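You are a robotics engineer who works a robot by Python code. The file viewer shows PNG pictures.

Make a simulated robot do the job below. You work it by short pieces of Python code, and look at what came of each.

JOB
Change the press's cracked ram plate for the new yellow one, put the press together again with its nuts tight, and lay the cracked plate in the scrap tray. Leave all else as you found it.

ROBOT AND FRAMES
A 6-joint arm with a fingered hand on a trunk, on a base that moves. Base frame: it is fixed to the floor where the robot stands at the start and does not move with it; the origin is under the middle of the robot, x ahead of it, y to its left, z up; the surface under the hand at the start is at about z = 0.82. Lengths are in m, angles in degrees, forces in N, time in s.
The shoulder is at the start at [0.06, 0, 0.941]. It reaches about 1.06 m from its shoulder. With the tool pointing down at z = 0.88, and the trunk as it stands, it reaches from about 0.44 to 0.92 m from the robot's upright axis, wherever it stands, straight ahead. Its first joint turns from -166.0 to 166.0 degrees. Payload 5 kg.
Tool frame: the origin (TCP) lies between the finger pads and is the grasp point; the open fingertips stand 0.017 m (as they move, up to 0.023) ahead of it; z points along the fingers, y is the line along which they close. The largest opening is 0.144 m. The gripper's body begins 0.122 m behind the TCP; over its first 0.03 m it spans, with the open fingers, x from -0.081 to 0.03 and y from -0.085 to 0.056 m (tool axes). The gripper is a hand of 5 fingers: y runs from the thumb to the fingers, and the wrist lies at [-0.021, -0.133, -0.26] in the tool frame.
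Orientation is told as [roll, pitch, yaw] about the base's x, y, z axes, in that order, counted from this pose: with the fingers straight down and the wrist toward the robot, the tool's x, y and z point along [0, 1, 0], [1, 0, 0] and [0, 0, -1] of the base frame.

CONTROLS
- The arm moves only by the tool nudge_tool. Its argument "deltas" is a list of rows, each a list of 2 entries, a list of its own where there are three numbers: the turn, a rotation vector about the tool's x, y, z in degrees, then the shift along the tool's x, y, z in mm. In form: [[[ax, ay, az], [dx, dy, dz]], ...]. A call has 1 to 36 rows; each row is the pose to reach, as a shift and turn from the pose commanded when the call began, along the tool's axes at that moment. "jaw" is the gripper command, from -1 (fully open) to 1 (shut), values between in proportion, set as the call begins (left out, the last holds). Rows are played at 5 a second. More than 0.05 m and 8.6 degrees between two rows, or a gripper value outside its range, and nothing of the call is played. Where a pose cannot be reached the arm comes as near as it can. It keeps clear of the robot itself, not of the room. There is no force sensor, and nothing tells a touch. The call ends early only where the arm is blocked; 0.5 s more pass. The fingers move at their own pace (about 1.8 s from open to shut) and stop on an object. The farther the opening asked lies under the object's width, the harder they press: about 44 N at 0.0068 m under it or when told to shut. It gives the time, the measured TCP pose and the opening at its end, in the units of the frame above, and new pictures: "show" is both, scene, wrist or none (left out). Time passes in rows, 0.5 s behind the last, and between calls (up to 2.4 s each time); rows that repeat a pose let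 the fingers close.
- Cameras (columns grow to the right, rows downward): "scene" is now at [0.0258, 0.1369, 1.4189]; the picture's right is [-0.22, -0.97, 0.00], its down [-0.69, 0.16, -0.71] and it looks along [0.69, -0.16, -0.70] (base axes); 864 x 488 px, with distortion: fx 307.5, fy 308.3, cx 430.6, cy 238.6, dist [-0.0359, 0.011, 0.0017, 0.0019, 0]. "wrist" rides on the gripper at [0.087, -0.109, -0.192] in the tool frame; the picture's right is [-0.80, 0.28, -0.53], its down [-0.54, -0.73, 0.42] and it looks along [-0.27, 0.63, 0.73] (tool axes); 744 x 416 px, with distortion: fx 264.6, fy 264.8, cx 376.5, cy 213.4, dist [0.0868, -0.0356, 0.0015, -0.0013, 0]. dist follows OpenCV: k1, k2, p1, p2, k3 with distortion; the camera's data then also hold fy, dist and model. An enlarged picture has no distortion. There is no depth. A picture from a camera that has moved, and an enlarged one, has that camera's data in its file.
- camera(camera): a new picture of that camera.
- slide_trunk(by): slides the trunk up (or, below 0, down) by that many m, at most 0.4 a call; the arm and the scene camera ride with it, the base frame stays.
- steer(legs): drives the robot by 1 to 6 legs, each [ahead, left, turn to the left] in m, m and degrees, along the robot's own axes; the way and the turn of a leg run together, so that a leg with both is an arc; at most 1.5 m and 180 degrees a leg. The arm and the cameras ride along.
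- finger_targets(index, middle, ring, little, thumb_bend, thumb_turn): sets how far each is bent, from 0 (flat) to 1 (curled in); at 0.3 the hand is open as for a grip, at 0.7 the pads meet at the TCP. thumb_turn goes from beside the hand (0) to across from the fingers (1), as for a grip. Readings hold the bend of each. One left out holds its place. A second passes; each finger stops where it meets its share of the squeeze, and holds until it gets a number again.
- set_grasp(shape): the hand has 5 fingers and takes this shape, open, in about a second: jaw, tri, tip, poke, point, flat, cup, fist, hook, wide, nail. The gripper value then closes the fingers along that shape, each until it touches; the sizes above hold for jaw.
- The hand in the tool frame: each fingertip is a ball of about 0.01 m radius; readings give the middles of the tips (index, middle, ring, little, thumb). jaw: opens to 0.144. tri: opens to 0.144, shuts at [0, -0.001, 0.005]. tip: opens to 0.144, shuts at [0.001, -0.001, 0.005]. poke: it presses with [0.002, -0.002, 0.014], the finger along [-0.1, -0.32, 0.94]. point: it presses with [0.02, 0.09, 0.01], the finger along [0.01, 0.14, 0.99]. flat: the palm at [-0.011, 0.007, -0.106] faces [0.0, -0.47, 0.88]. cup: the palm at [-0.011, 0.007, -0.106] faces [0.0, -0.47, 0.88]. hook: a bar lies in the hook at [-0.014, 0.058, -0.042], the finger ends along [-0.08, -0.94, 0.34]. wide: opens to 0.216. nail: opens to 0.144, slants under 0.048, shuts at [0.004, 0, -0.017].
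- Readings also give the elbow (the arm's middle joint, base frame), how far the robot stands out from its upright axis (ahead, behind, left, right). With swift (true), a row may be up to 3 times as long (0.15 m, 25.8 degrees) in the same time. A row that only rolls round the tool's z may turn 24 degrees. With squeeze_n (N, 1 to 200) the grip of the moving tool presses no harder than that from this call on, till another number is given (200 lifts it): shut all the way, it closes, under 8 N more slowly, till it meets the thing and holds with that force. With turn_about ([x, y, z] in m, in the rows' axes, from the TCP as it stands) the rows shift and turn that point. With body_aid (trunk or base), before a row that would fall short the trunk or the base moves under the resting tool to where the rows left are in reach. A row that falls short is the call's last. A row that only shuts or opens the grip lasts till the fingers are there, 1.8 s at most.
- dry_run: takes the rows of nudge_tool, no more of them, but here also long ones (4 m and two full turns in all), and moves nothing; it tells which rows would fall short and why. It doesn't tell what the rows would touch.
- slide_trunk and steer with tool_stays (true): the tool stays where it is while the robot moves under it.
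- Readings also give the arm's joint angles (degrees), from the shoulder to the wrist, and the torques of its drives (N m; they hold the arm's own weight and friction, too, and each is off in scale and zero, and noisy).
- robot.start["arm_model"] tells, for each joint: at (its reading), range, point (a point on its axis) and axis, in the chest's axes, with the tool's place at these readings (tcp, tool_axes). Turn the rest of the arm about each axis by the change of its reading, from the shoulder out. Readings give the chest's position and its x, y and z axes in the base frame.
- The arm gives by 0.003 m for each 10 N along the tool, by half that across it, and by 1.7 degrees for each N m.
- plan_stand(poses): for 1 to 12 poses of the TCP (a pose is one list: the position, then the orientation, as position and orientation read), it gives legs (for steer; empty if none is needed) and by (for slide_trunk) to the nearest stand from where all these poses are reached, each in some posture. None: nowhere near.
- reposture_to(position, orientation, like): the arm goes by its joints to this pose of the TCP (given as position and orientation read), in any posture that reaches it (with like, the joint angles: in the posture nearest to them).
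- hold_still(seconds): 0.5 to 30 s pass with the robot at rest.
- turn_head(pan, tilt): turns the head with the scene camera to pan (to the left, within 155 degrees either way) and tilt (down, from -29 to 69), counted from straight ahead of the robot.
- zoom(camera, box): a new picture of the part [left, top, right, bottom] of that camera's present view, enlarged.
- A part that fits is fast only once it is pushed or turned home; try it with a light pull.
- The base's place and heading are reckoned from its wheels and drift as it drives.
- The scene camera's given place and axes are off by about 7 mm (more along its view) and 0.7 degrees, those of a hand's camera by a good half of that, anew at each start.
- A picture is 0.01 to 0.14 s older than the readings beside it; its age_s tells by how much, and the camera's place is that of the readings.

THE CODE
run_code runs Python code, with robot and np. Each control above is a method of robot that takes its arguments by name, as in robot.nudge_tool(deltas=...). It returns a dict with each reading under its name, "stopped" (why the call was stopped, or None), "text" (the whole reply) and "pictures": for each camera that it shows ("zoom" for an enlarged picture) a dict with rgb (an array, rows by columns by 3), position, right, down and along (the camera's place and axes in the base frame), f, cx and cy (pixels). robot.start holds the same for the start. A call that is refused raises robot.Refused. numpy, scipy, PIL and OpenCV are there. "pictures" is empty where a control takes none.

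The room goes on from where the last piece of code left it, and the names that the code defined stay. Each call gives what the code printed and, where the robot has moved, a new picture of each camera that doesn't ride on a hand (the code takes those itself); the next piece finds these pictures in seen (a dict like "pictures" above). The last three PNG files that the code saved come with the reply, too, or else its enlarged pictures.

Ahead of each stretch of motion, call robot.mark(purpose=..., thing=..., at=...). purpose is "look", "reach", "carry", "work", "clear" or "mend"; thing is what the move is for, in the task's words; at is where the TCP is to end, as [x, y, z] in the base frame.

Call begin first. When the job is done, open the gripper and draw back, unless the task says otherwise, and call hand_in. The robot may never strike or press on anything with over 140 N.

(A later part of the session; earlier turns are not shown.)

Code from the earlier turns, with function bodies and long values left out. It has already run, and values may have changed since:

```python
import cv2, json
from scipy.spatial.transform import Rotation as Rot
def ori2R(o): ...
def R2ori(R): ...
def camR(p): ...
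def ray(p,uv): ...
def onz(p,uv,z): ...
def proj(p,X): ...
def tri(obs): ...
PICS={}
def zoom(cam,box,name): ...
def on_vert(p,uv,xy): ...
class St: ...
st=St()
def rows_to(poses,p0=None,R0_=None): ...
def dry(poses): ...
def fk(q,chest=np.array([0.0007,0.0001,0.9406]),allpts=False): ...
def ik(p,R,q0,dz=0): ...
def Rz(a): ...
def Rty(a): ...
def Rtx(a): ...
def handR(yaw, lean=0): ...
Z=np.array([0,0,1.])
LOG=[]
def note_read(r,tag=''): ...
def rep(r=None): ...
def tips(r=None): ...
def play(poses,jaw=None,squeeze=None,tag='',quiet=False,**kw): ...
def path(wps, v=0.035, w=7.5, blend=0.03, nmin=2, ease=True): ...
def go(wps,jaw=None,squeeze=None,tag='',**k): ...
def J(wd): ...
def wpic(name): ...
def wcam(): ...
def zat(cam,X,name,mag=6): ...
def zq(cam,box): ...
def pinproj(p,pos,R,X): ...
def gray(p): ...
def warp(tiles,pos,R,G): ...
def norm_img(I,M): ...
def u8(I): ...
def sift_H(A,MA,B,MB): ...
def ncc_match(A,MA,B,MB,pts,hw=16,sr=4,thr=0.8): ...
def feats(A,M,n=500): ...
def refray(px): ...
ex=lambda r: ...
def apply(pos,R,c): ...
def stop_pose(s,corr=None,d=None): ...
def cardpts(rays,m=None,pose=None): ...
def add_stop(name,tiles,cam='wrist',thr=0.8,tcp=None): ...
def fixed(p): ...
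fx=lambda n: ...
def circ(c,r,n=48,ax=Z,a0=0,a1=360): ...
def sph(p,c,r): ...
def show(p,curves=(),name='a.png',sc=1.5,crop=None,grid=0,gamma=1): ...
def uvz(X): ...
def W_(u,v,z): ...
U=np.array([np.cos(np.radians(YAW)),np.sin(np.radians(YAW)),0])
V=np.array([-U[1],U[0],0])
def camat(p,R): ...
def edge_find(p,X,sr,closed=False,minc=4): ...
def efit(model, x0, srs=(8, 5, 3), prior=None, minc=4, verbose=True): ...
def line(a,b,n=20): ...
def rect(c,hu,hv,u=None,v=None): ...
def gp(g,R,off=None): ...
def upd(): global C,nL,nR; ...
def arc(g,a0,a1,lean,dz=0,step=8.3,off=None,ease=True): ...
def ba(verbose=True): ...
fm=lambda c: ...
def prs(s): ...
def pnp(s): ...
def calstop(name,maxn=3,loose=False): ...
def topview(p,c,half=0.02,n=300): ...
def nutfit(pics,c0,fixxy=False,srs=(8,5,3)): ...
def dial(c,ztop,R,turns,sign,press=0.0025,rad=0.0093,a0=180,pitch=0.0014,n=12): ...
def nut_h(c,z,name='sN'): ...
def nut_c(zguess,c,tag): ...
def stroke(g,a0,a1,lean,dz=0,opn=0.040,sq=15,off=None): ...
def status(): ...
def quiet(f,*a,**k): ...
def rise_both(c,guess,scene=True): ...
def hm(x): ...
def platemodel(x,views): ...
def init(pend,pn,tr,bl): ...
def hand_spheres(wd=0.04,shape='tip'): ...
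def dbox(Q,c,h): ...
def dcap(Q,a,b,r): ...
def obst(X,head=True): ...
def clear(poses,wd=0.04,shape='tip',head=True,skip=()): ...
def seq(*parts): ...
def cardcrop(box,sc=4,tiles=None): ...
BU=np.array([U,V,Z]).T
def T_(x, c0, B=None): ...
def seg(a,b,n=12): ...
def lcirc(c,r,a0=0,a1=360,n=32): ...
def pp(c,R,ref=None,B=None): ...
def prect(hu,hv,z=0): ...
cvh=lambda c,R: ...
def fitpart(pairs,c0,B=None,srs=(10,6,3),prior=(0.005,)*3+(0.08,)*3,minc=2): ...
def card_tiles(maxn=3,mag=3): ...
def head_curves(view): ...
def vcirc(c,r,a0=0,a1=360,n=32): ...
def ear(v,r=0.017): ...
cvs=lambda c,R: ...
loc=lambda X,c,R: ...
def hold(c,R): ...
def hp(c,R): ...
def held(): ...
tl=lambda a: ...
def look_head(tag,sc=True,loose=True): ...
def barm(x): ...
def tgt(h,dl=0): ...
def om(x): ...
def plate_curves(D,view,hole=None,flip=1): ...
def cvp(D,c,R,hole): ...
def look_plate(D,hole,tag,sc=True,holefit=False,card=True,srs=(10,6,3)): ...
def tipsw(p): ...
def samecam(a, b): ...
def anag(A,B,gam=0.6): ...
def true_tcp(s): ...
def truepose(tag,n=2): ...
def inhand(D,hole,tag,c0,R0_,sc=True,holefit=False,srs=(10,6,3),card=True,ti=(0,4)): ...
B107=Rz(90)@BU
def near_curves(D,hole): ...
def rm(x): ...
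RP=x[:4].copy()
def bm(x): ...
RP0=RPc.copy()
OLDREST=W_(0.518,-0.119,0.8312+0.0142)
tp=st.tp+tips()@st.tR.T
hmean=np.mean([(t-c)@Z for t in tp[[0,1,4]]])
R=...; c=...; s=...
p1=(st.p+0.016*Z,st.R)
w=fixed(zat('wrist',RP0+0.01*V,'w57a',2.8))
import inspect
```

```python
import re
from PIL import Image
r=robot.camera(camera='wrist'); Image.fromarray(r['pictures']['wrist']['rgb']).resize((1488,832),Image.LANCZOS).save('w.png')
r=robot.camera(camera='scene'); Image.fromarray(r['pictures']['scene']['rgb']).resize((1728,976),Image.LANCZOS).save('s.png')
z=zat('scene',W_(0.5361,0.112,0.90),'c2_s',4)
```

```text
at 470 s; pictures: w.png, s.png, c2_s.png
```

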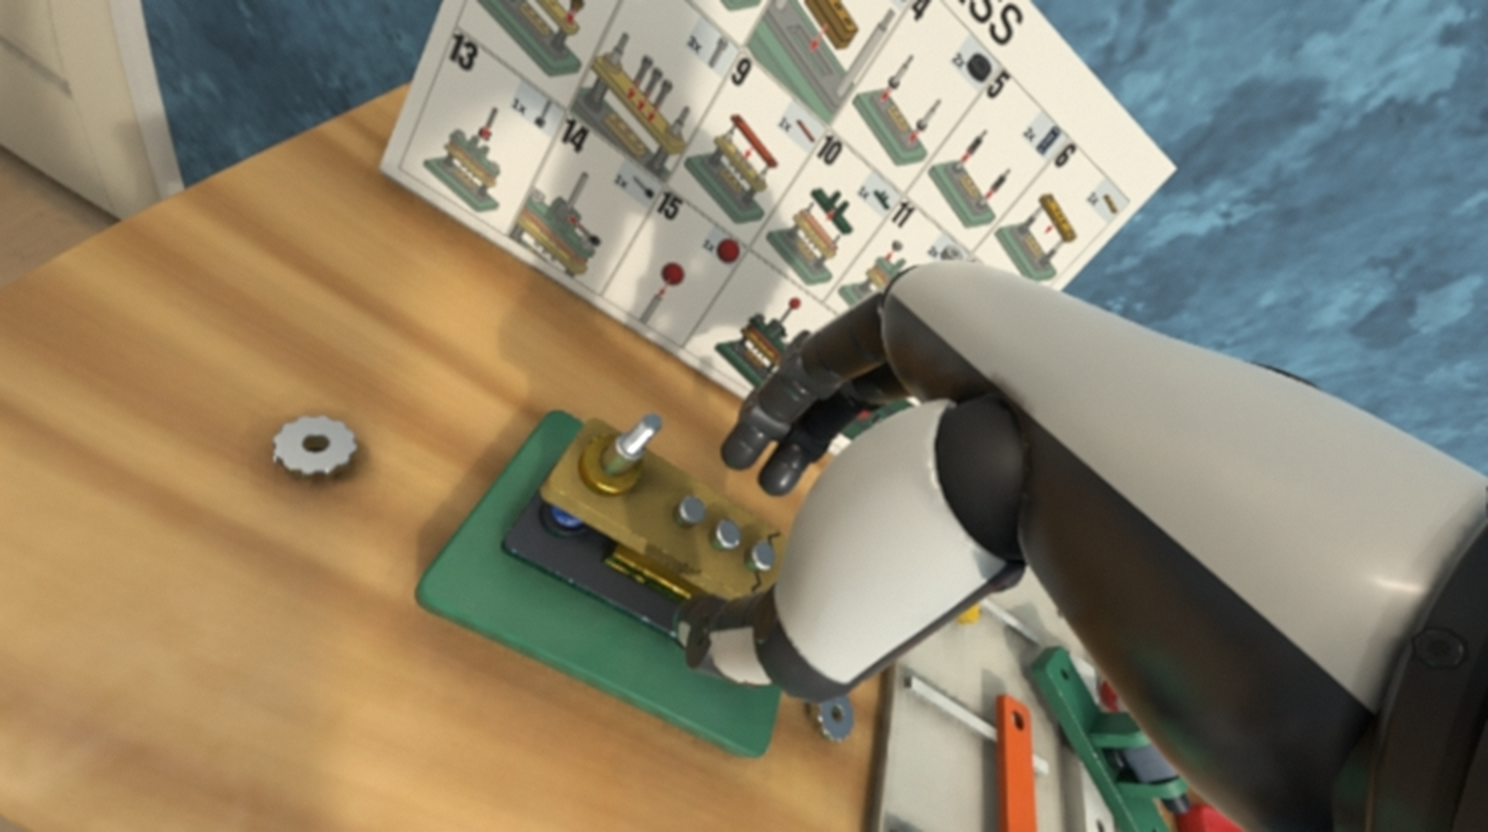

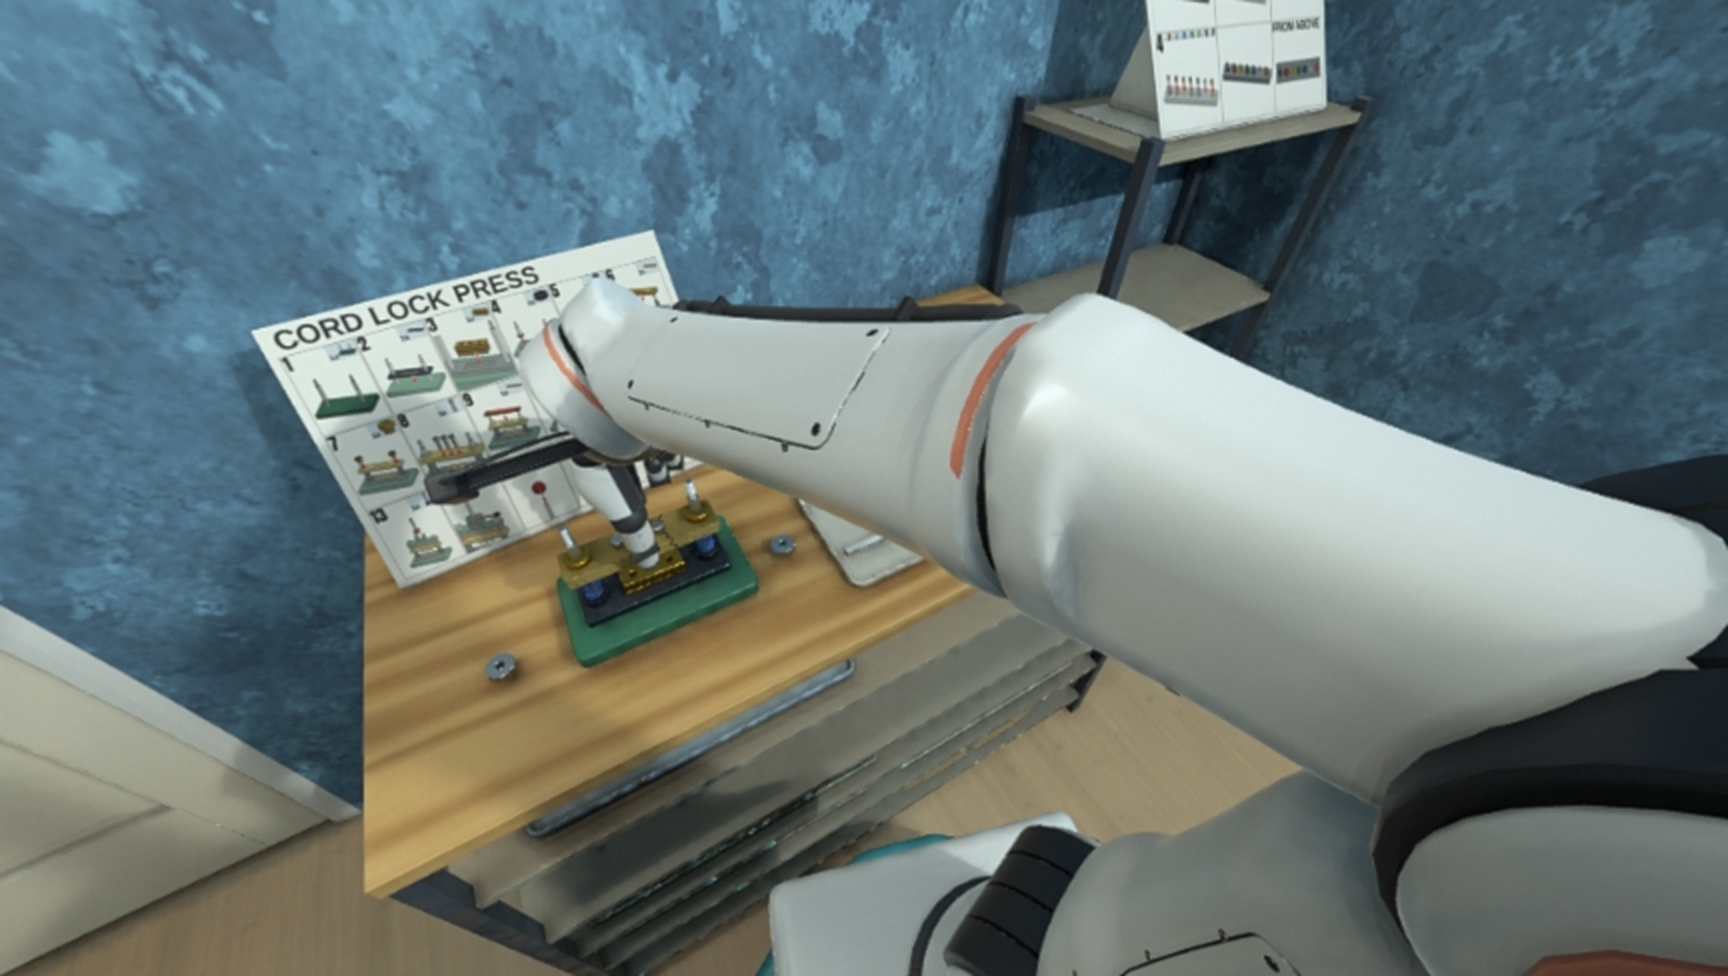

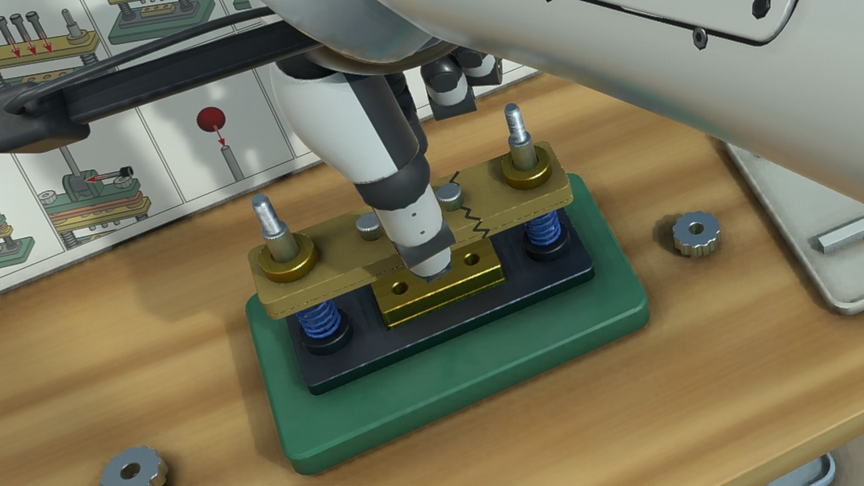

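```python
print(len(LOG))
for i,l in enumerate(LOG[-45:]):
    r=l['r']; p=np.array(r['position']); 
    ft=np.array(r['fingertips'])
    print(len(LOG)-45+i,l['tag'],'t',r['clock'],r.get('shape'),'cmd',(uvz(l['cp'])*1000).round(1),'err',(uvz(p-l['cp'])*1000).round(1),'ori',r['orientation'],'w',r['width'],'i',(ft[0]*1000).round(1),'m',(ft[1]*1000).round(1),'t',(ft[4]*1000).round(1), 'tq',r['joint_torques'] if 'joint_torques' in r else [k for k in r if 'orq' in k])
```

```text
137
92  t 348.8 tri cmd [537.7 102.5 998.9] err [ 0.7 -0.1 -3.8] ori [-0.1, 0.1, 107.0] w 0.0421 i [14.  34.1  5.8] m [-13.7  34.2   6.2] t [ -0.5 -34.8   3.7] tq ['joint torques']
93  t 359.5 tri cmd [ 537.9  102.2 1034.7] err [ 1.  -0.1 -5.4] ori [-0.7, 0.0, 107.6] w 0.0428 i [12.2 34.5  5.6] m [-13.   33.8   6.3] t [  1.4 -34.8   5. ] tq ['joint torques']
94  t 369.6 tri cmd [ 591.3 -298.   923. ] err [-0.   0.3 -5.9] ori [-0.2, 0.2, 67.7] w 0.0422 i [12.  33.7  5.9] m [-13.   33.8   6.3] t [ -0.3 -35.    5.4] tq ['joint torques']
95  t 374.6 tri cmd [ 585.5 -292.1  905.5] err [-1.  -0.8 -4.3] ori [-0.9, 0.2, 67.5] w 0.0427 i [13.  34.   5.9] m [-11.5  33.5   5.8] t [ -0.6 -36.    4.9] tq ['joint torques']
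96  t 380.7 tri cmd [ 586.5 -291.4  896.5] err [ 0.1 -1.1 -3.7] ori [-0.8, 0.2, 67.5] w 0.0422 i [13.  34.   5.9] m [-11.5  33.5   5.8] t [ -0.6 -36.    4.9] tq ['joint torques']
97  t 385.4 tri cmd [ 586.5 -291.4  887.9] err [ 2.  -1.2 -2.1] ori [-0.9, 0.1, 67.4] w 0.0423 i [13.  34.   5.9] m [-11.5  33.5   5.8] t [ -0.6 -36.    4.9] tq ['joint torques']
98  t 390.2 tri cmd [ 586.5 -291.4  886.4] err [ 0.2 -1.3 -1. ] ori [-0.9, 0.1, 67.5] w 0.0744 i [12.3 46.8  5.3] m [-11.5  47.3   5.8] t [  0.5 -49.1   3.6] tq ['joint torques']
99  t 391.4 tri cmd [ 586.5 -291.4  931.4] err [-0.4  0.1  0.5] ori [-0.8, 0.1, 67.5] w 0.0744 i [12.3 46.8  5.3] m [-11.5  47.3   5.8] t [  0.5 -49.1   3.6] tq ['joint torques']
100  t 395.5 tri cmd [536.6 111.  977.7] err [ 0.4 -1.9 -1.3] ori [0.1, 0.1, 17.2] w 0.042 i [13.8 32.7  6.8] m [-11.7  31.7   5.4] t [ -0.7 -34.3   4.9] tq ['joint torques']
101  t 397.0 tri cmd [536.6 111.  933.7] err [-1.  -0.3 -0.2] ori [0.1, 0.1, 17.2] w 0.042 i [13.8 32.7  6.8] m [-11.7  31.7   5.4] t [ -0.7 -34.3   4.9] tq ['joint torques']
102  t 398.5 tri cmd [536.6 111.  933.7] err [-0.8 -0.3  0.2] ori [0.1, 0.0, 17.2] w 0.0194 i [12.  20.7  5.4] m [-12.6  22.    5.3] t [ -0.9 -21.    4.3] tq ['joint torques']
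103  t 399.8 tri cmd [536.6 111.  946.7] err [-1.5 -0.6  0.7] ori [0.1, 0.1, 17.2] w 0.0085 i [11.   9.6  4.4] m [-12.5   8.3   3.7] t [ 1.3 -0.1 -0.6] tq ['joint torques']
104  t 402.1 tri cmd [537.6 111.5 930. ] err [-1.9 -0.2  0.7] ori [0.1, 0.1, 17.2] w 0.0445 i [11.9 31.9  6.5] m [-12.7  31.5   4.4] t [  0.5 -32.8   3.9] tq ['joint torques']
105  t 403.4 tri cmd [537.6 111.5 930. ] err [-0.5 -1.5  0.6] ori [0.1, -0.1, 17.2] w 0.0261 i [11.7 22.5  5. ] m [-11.2  22.6   5.2] t [  0.3 -21.3   3.4] tq ['joint torques']
106  t 405.4 tri cmd [537.6 112.3 943. ] err [-0.5  0.6  0.2] ori [0.1, 0.1, 17.1] w 0.0209 i [11.7 16.8  4.5] m [-13.3  19.    5.1] t [ -0.5 -14.4   1.8] tq ['joint torques']
107  t 407.6 tri cmd [537.1 111.5 925.5] err [-1.9 -0.1 -2.1] ori [0.1, 0.1, 17.2] w 0.0442 i [12.2 32.3  6. ] m [-12.4  32.    4.7] t [  0.4 -34.6   3.7] tq ['joint torques']
108  t 408.7 tri cmd [537.1 111.5 925.5] err [-1.4  0.1  0.5] ori [0.1, 0.0, 17.2] w 0.0338 i [11.6 26.2  5.3] m [-12.1  26.1   5.1] t [ -0.2 -25.6   4.2] tq ['joint torques']
109  t 410.0 tri cmd [537.8 111.5 928.5] err [-1.6 -1.3  1.5] ori [0.1, 0.0, 17.2] w 0.0284 i [11.7 21.1  5. ] m [-13.5  21.1   3.9] t [  0.1 -19.9   3.1] tq ['joint torques']
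110  t 412.1 tri cmd [537.8 111.5 932.5] err [-1.1 -0.8  1. ] ori [0.1, 0.1, 17.2] w 0.0216 i [12.4 19.   4.8] m [-12.   20.5   5.3] t [  1.  -20.4   3.2] tq ['joint torques']
111  t 413.0 tri cmd [537.8 111.5 936.5] err [-1.3 -0.4 -0.5] ori [0.1, 0.1, 17.2] w 0.0216 i [12.4 19.   4.8] m [-12.   20.5   5.3] t [ -0.5 -19.5   2.9] tq ['joint torques']
112  t 414.0 tri cmd [538.6 112.  942.5] err [-1.5 -1.1 -1.2] ori [0.1, 0.0, 17.2] w 0.0202 i [12.  20.   5.1] m [-12.   20.5   5.3] t [ -0.3 -19.7   3.9] tq ['joint torques']
113  t 415.0 tri cmd [538.6 112.  933.5] err [-1.7 -0.6 -0.7] ori [0.1, 0.0, 17.2] w 0.0204 i [11.9 19.3  5.3] m [-12.   20.5   5.3] t [  0.8 -21.1   3.9] tq ['joint torques']
114  t 417.4 tri cmd [538.6 112.  953.5] err [-2.  -0.8  0.8] ori [0.1, 0.0, 17.2] w 0.0441 i [11.6 32.1  4.5] m [-12.5  32.2   4.9] t [ -0.6 -33.2   3.2] tq ['joint torques']
115  t 418.3 nail cmd [538.6 112.  953.5] err [-1.9 -0.7  0.5] ori [0.1, 0.1, 17.2] w 0.1343 i [ 0.2 78.9  5.5] m [-12.4  -5.3 -63.8] t [ -0.3 -81.8   2.9] tq ['joint torques']
116  t 421.5 nail cmd [538.6 112.  953.5] err [-1.9 -0.7  0.5] ori [0.1, 0.1, 17.2] w 0.042 i [  4.1  31.6 -16.5] m [-13.5  -5.1 -66.3] t [  1.4 -33.3 -18.3] tq ['joint torques']
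117  t 423.1 nail cmd [538.3 109.  915. ] err [-0.8  0.7 -1.1] ori [0.1, 0.1, 17.2] w 0.0421 i [  4.1  31.6 -16.5] m [-13.5  -5.1 -66.3] t [  1.4 -33.3 -18.3] tq ['joint torques']
118  t 424.8 nail cmd [538.3 109.  915. ] err [-0.4  0.6 -1. ] ori [0.1, 0.1, 17.2] w 0.0229 i [  3.4  19.6 -17.2] m [-12.   -6.1 -75.5] t [  4.5 -20.7 -18.5] tq ['joint torques']
119  t 426.3 nail cmd [538.8 109.  924. ] err [-0.5  0.5 -0.6] ori [0.1, 0.1, 17.2] w 0.018 i [  3.7  18.1 -15.4] m [-12.1  -3.1 -82.9] t [  3.2 -21.  -18.6] tq ['joint torques']
120  t 427.6 nail cmd [539.6 109.  954. ] err [-1.1  0.3 -0.6] ori [0.1, 0.0, 17.2] w 0.0181 i [  3.7  18.1 -15.4] m [-12.1  -3.1 -82.9] t [  3.2 -21.  -18.6] tq ['joint torques']
121  t 433.1 nail cmd [ 520.9 -196.9  837.7] err [-0.1  0.2 -0.3] ori [0.4, 0.2, 106.7] w 0.0181 i [  3.7  18.1 -15.4] m [-12.1  -3.1 -82.9] t [  3.2 -21.  -18.6] tq ['joint torques']
122  t 434.4 nail cmd [ 520.9 -196.9  822.7] err [ 1.  -0.9  1.8] ori [0.5, 0.3, 107.3] w 0.0183 i [  4.3  18.7 -15.5] m [-12.   -4.6 -78.9] t [  2.6 -22.  -18.7] tq ['joint torques']
123  t 437.1 nail cmd [ 520.9 -196.9  862.7] err [-0.2 -1.2 -0.9] ori [0.6, 0.2, 107.3] w 0.0409 i [  3.3  30.4 -16.1] m [-12.2  -6.5 -66.7] t [  2.7 -31.7 -18.4] tq ['joint torques']
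124  t 441.1 nail cmd [537.8 112.  981.7] err [0.  0.7 0.9] ori [0.0, 0.1, 17.2] w 0.041 i [  3.3  30.4 -16.1] m [-12.2  -6.5 -66.7] t [  2.7 -31.7 -18.4] tq ['joint torques']
125  t 442.0 tri cmd [537.8 112.  981.7] err [0.  0.8 0.8] ori [0.0, 0.1, 17.2] w 0.1332 i [11.7 80.5  5.3] m [-12.5  74.5   4.7] t [  1.3 -81.3   3.8] tq ['joint torques']
126  t 444.2 tri cmd [537.3 112.3 910.7] err [0.4 0.4 0.4] ori [0.0, 0.1, 17.2] w 0.0558 i [11.6 36.7  6.4] m [-11.5  37.3   6.6] t [  0.  -39.4   4.2] tq ['joint torques']
127  t 445.9 tri cmd [537.3 112.3 910.7] err [-3.3 -0.  17.5] ori [0.3, -0.6, 17.1] w 0.0263 i [10.9  8.9  1. ] m [-14.   13.8   0.3] t [ 0.3  1.2 -6.9] tq ['joint torques']
128  t 450.0 tri cmd [537.3 112.3 923.7] err [-2.9  0.5 15.5] ori [0.1, 0.3, 18.0] w 0.0 i [ 8.  -6.7 -0.1] m [-14.2 -13.2  -5.5] t [ -1.2  25.5 -12.8] tq ['joint torques']
129  t 450.9 tri cmd [534.7 113.  947.6] err [ 1.2  0.9 -0.7] ori [0.3, -0.3, 17.0] w 0.0128 i [ 8.8 -2.6 -3.6] m [-14.1 -10.5 -12.8] t [  1.4  26.8 -16.7] tq ['joint torques']
130  t 451.7 tri cmd [534.7 113.  947.6] err [ 1.2  0.9 -0.9] ori [0.3, -0.3, 17.0] w 0.0146 i [ 8.8 -2.6 -3.6] m [-14.   -9.  -15.2] t [  0.1  27.9 -17.1] tq ['joint torques']
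131  t 457.4 tri cmd [534.7 113.  947.6] err [ 1.2  0.9 -0.9] ori [0.3, -0.3, 17.0] w 0.0065 i [11.6 12.3  5. ] m [-14.4  -7.5 -11.5] t [  0.6  27.8 -14.9] tq ['joint torques']
132  t 459.7 tri cmd [536.  111.6 908.7] err [0.1 0.  3.1] ori [-0.1, -0.4, 17.0] w 0.0458 i [12.4 27.6  4.3] m [-13.1  27.7   3.2] t [  1.4 -26.1   2. ] tq ['joint torques']
133  t 462.3 tri cmd [536.  111.6 908.7] err [-0.3 -1.3 -0.2] ori [-0.3, -0.1, 17.0] w 0.0386 i [11.1 30.7  5.6] m [-12.4  29.7   5.6] t [ -0.1 -28.7   4. ] tq ['joint torques']
134  t 463.1 tri cmd [536.  111.6 908.7] err [-0.7 -1.3 -0.4] ori [-0.2, -0.1, 17.0] w 0.0381 i [12.  29.4  4.5] m [-12.1  30.2   5. ] t [  0.4 -25.7   4.1] tq ['joint torques']
135  t 464.4 tri cmd [537.  112.1 918.7] err [0.5 2.1 8.9] ori [0.0, -0.6, 17.0] w 0.0283 i [11.  20.   3.4] m [-13.2  22.7   5.2] t [ 0.4 -9.4 -1.3] tq ['joint torques']
136  t 469.7 tri cmd [537.  112.1 934.7] err [-1.6  0.7  0.7] ori [-0.2, 0.0, 17.0] w 0.0602 i [12.1 39.2  4.9] m [-12.3  40.3   6. ] t [  0.  -41.9   4.1] tq ['joint torques']
at 470 s; pictures: none, as the robot has not moved
```

```python
print(list(PICS.keys()))
truepose('c2')
T=st.tp+tips()@st.tR.T
print((np.array([uvz(t) for t in T])*1000).round(1))
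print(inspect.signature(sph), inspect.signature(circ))
w=fixed(zat('wrist',st.tp+np.array([0,0,-0.01]),'wc2a',3.5))
def sphc(p,X,r):
    d=X-np.array(p['position']); d/=np.linalg.norm(d); a=np.cross(d,[0,0,1]); a/=np.linalg.norm(a); b=np.cross(d,a)
    t=np.linspace(0,2*np.pi,40); return X+r*(np.cos(t)[:,None]*a+np.sin(t)[:,None]*b)
show(w,[sphc(w,T[0],0.01),sphc(w,T[1],0.01),sphc(w,T[4],0.01)]+cvp(RP,RP0,BU,0.013),'a.png',sc=2,gamma=0.7)
s=fixed(zat('scene',T[4],'sc2a',6))
show(s,[sphc(s,T[0],0.01),sphc(s,T[1],0.01),sphc(s,T[4],0.01)]+cvp(RP,RP0,BU,0.013),'b.png',sc=1.7,gamma=0.7)
```

```text
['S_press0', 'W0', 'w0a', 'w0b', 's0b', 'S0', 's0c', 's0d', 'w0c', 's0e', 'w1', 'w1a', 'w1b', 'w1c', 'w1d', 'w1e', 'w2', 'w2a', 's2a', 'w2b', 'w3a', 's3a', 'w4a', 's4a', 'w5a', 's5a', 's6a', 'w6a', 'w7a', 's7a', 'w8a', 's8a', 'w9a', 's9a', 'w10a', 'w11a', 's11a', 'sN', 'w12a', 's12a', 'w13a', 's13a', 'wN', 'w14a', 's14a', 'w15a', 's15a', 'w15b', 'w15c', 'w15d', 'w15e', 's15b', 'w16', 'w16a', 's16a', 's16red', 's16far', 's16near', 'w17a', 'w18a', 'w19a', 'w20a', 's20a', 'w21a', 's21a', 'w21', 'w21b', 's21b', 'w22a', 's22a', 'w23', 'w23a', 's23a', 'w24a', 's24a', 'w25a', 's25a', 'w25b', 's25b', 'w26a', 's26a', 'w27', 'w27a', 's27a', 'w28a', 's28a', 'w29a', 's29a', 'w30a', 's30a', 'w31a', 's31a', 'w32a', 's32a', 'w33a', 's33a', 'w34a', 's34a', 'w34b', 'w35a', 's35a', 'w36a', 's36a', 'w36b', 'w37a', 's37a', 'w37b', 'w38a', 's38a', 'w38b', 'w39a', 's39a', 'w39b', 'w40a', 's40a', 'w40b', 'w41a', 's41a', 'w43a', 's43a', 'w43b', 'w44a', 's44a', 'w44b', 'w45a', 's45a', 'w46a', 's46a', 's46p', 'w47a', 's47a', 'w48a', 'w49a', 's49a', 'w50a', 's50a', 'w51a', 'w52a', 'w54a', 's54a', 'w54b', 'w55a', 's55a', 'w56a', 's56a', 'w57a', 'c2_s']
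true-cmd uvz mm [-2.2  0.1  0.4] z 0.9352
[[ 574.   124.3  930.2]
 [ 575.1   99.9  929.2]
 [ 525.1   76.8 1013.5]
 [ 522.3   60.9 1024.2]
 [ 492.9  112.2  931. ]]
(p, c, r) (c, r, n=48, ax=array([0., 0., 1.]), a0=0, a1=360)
at 470 s; pictures: a.png, sc2a.png, b.png
```

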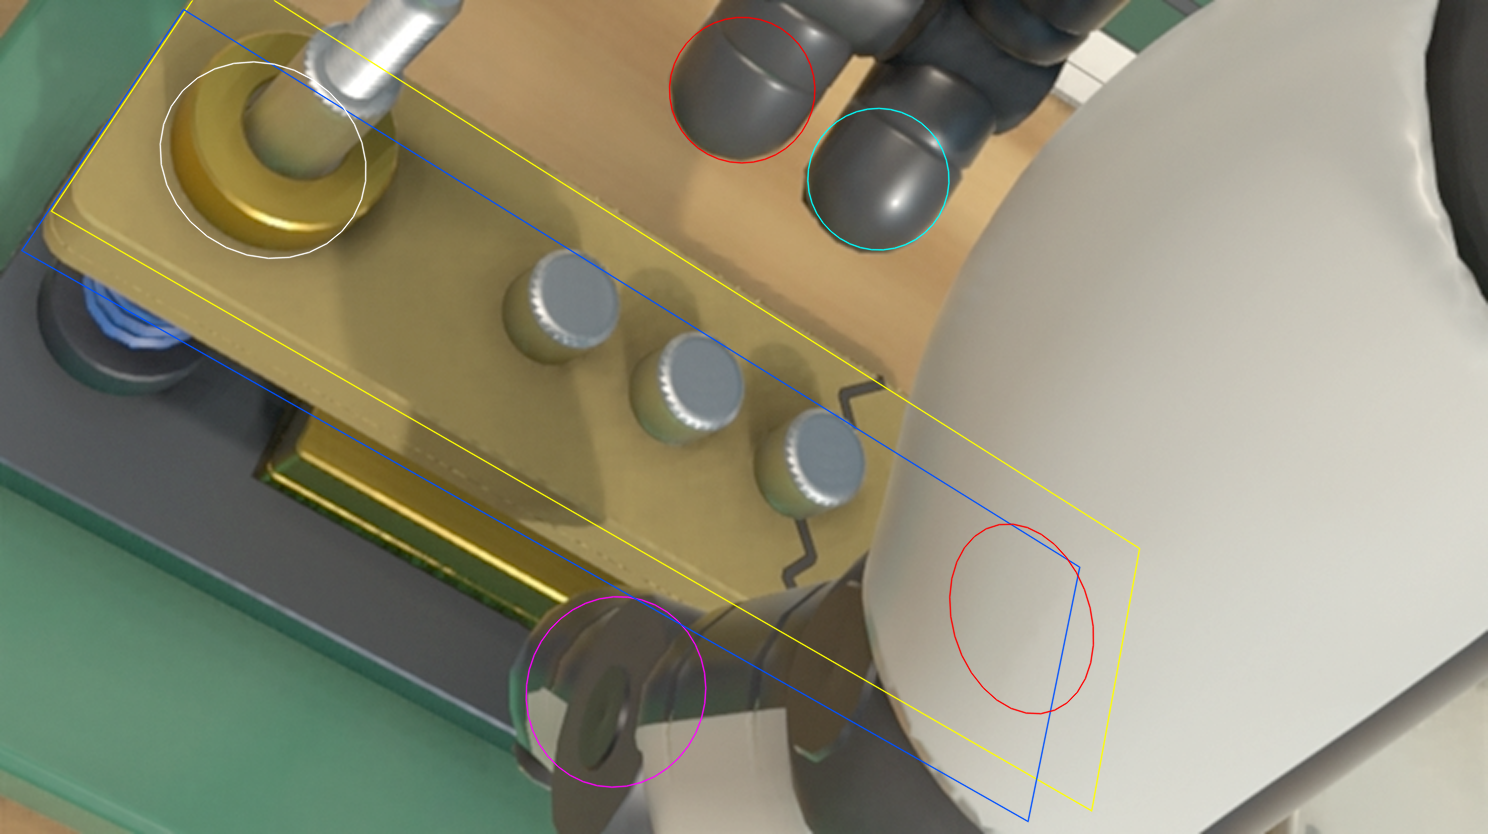

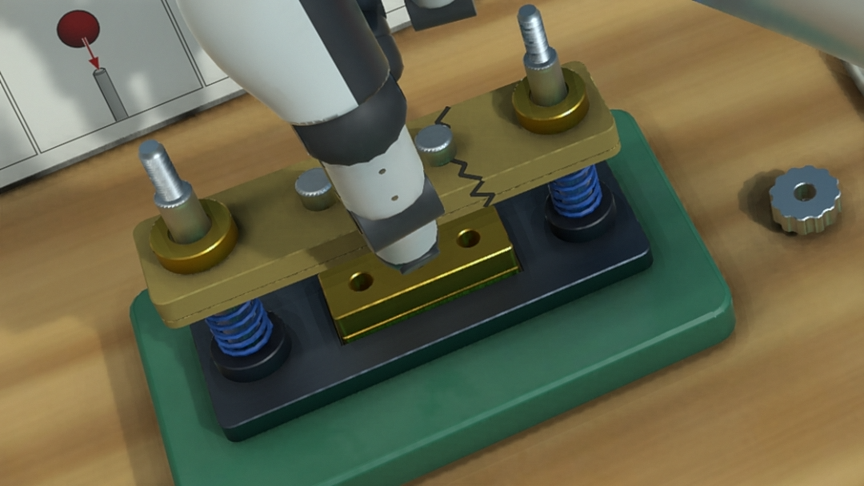

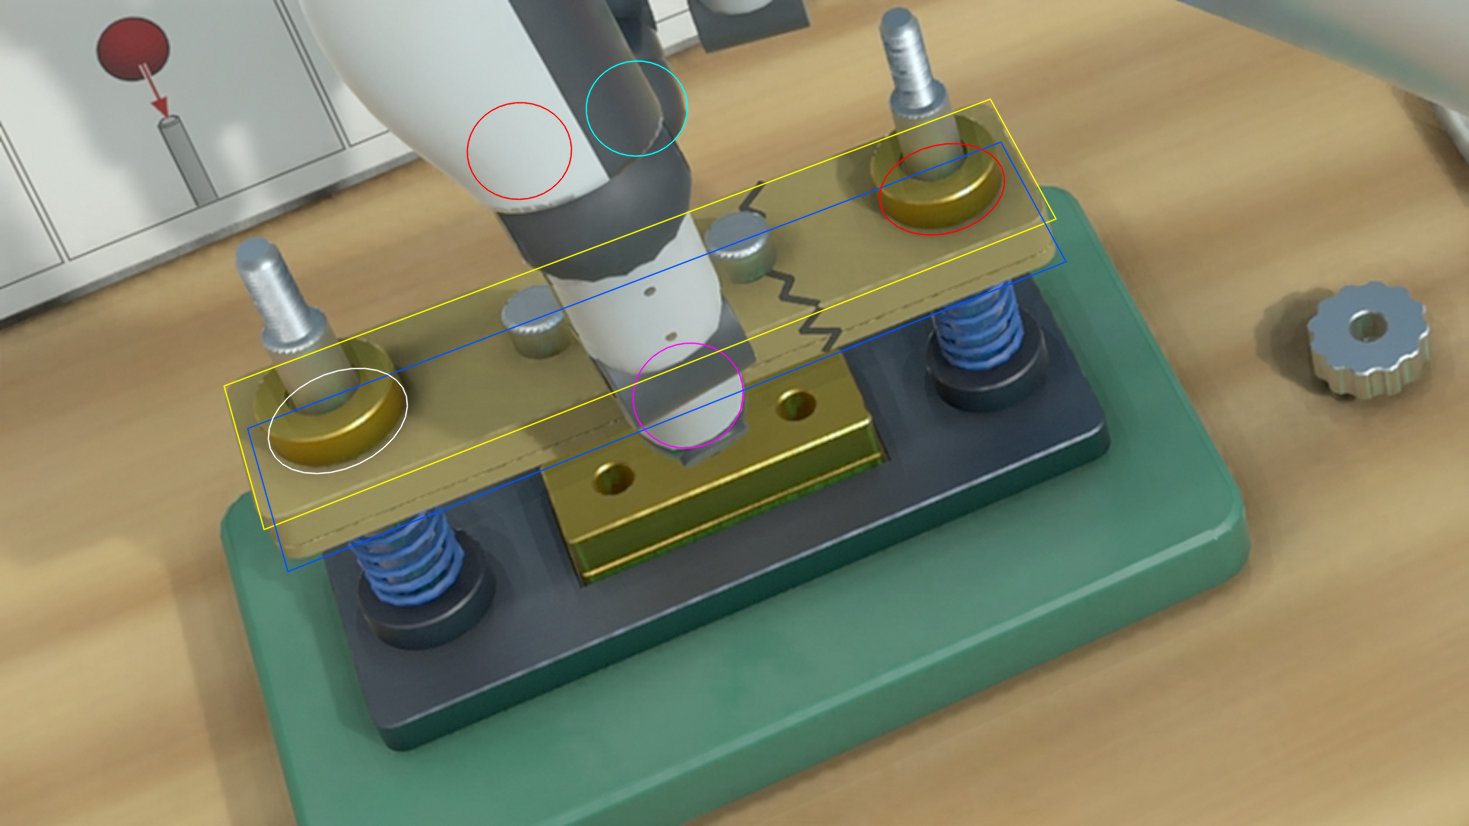

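```python
def mont(names,fn,cols=2,gamma=0.7,sc=1.0):
    ims=[]
    for n in names:
        p=PICS[n]; im=(255*(p['rgb']/255.)**gamma).astype(np.uint8); im=cv2.resize(im,(int(864*sc),int(486*sc)),interpolation=cv2.INTER_CUBIC).copy()
        cv2.putText(im,n,(5,25),0,0.8,(255,0,0),2); ims.append(im)
    while len(ims)%cols: ims.append(np.zeros_like(ims[0]))
    Image.fromarray(np.vstack([np.hstack(ims[i:i+cols]) for i in range(0,len(ims),cols)])).save(fn)
mont(['w46a','s46a','w47a','s47a','w48a','w49a'],'a.png')
mont(['s49a','w50a','s50a','w51a','w52a','w54a'],'b.png')
mont(['s54a','w55a','s55a','w56a','s56a','w57a'],'c.png')
for n in ['w46a','w47a','w48a','w49a','w50a','w51a','w52a','w54a','w55a','w56a','w57a']:
    p=PICS[n]; print(n,(uvz(p['tcp'][0])*1000).round(1),(p['tips'][[0,1,4]]*1000).round(1).tolist())
```

```text
w46a [ 520.8 -196.8  837.4] [[3.7, 18.1, -15.4], [-12.1, -3.1, -82.9], [3.2, -21.0, -18.6]]
w47a [ 520.7 -198.1  861.8] [[3.3, 30.4, -16.1], [-12.2, -6.5, -66.7], [2.7, -31.7, -18.4]]
w48a [537.9 112.8 982.5] [[11.7, 80.5, 5.3], [-12.5, 74.5, 4.7], [1.3, -81.3, 3.8]]
w49a [534.  112.3 928.2] [[10.9, 8.9, 1.0], [-14.0, 13.8, 0.3], [0.3, 1.2, -6.9]]
w50a [534.4 112.8 939.2] [[8.0, -6.7, -0.1], [-14.2, -13.2, -5.5], [-1.2, 25.5, -12.8]]
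w51a [535.9 113.9 946.7] [[8.8, -2.6, -3.6], [-14.0, -9.0, -15.2], [0.1, 27.9, -17.1]]
w52a [535.9 113.9 946.7] [[11.6, 12.3, 5.0], [-14.4, -7.5, -11.5], [0.6, 27.8, -14.9]]
w54a [535.7 110.3 908.5] [[11.1, 30.7, 5.6], [-12.4, 29.7, 5.6], [-0.1, -28.7, 4.0]]
w55a [535.3 110.3 908.3] [[12.0, 29.4, 4.5], [-12.1, 30.2, 5.0], [0.4, -25.7, 4.1]]
w56a [537.5 114.2 927.6] [[11.0, 20.0, 3.4], [-13.2, 22.7, 5.2], [0.4, -9.4, -1.3]]
w57a [535.4 112.8 935.4] [[12.1, 39.2, 4.9], [-12.3, 40.3, 6.0], [0.0, -41.9, 4.1]]
at 470 s; pictures: a.png, b.png, c.png
```

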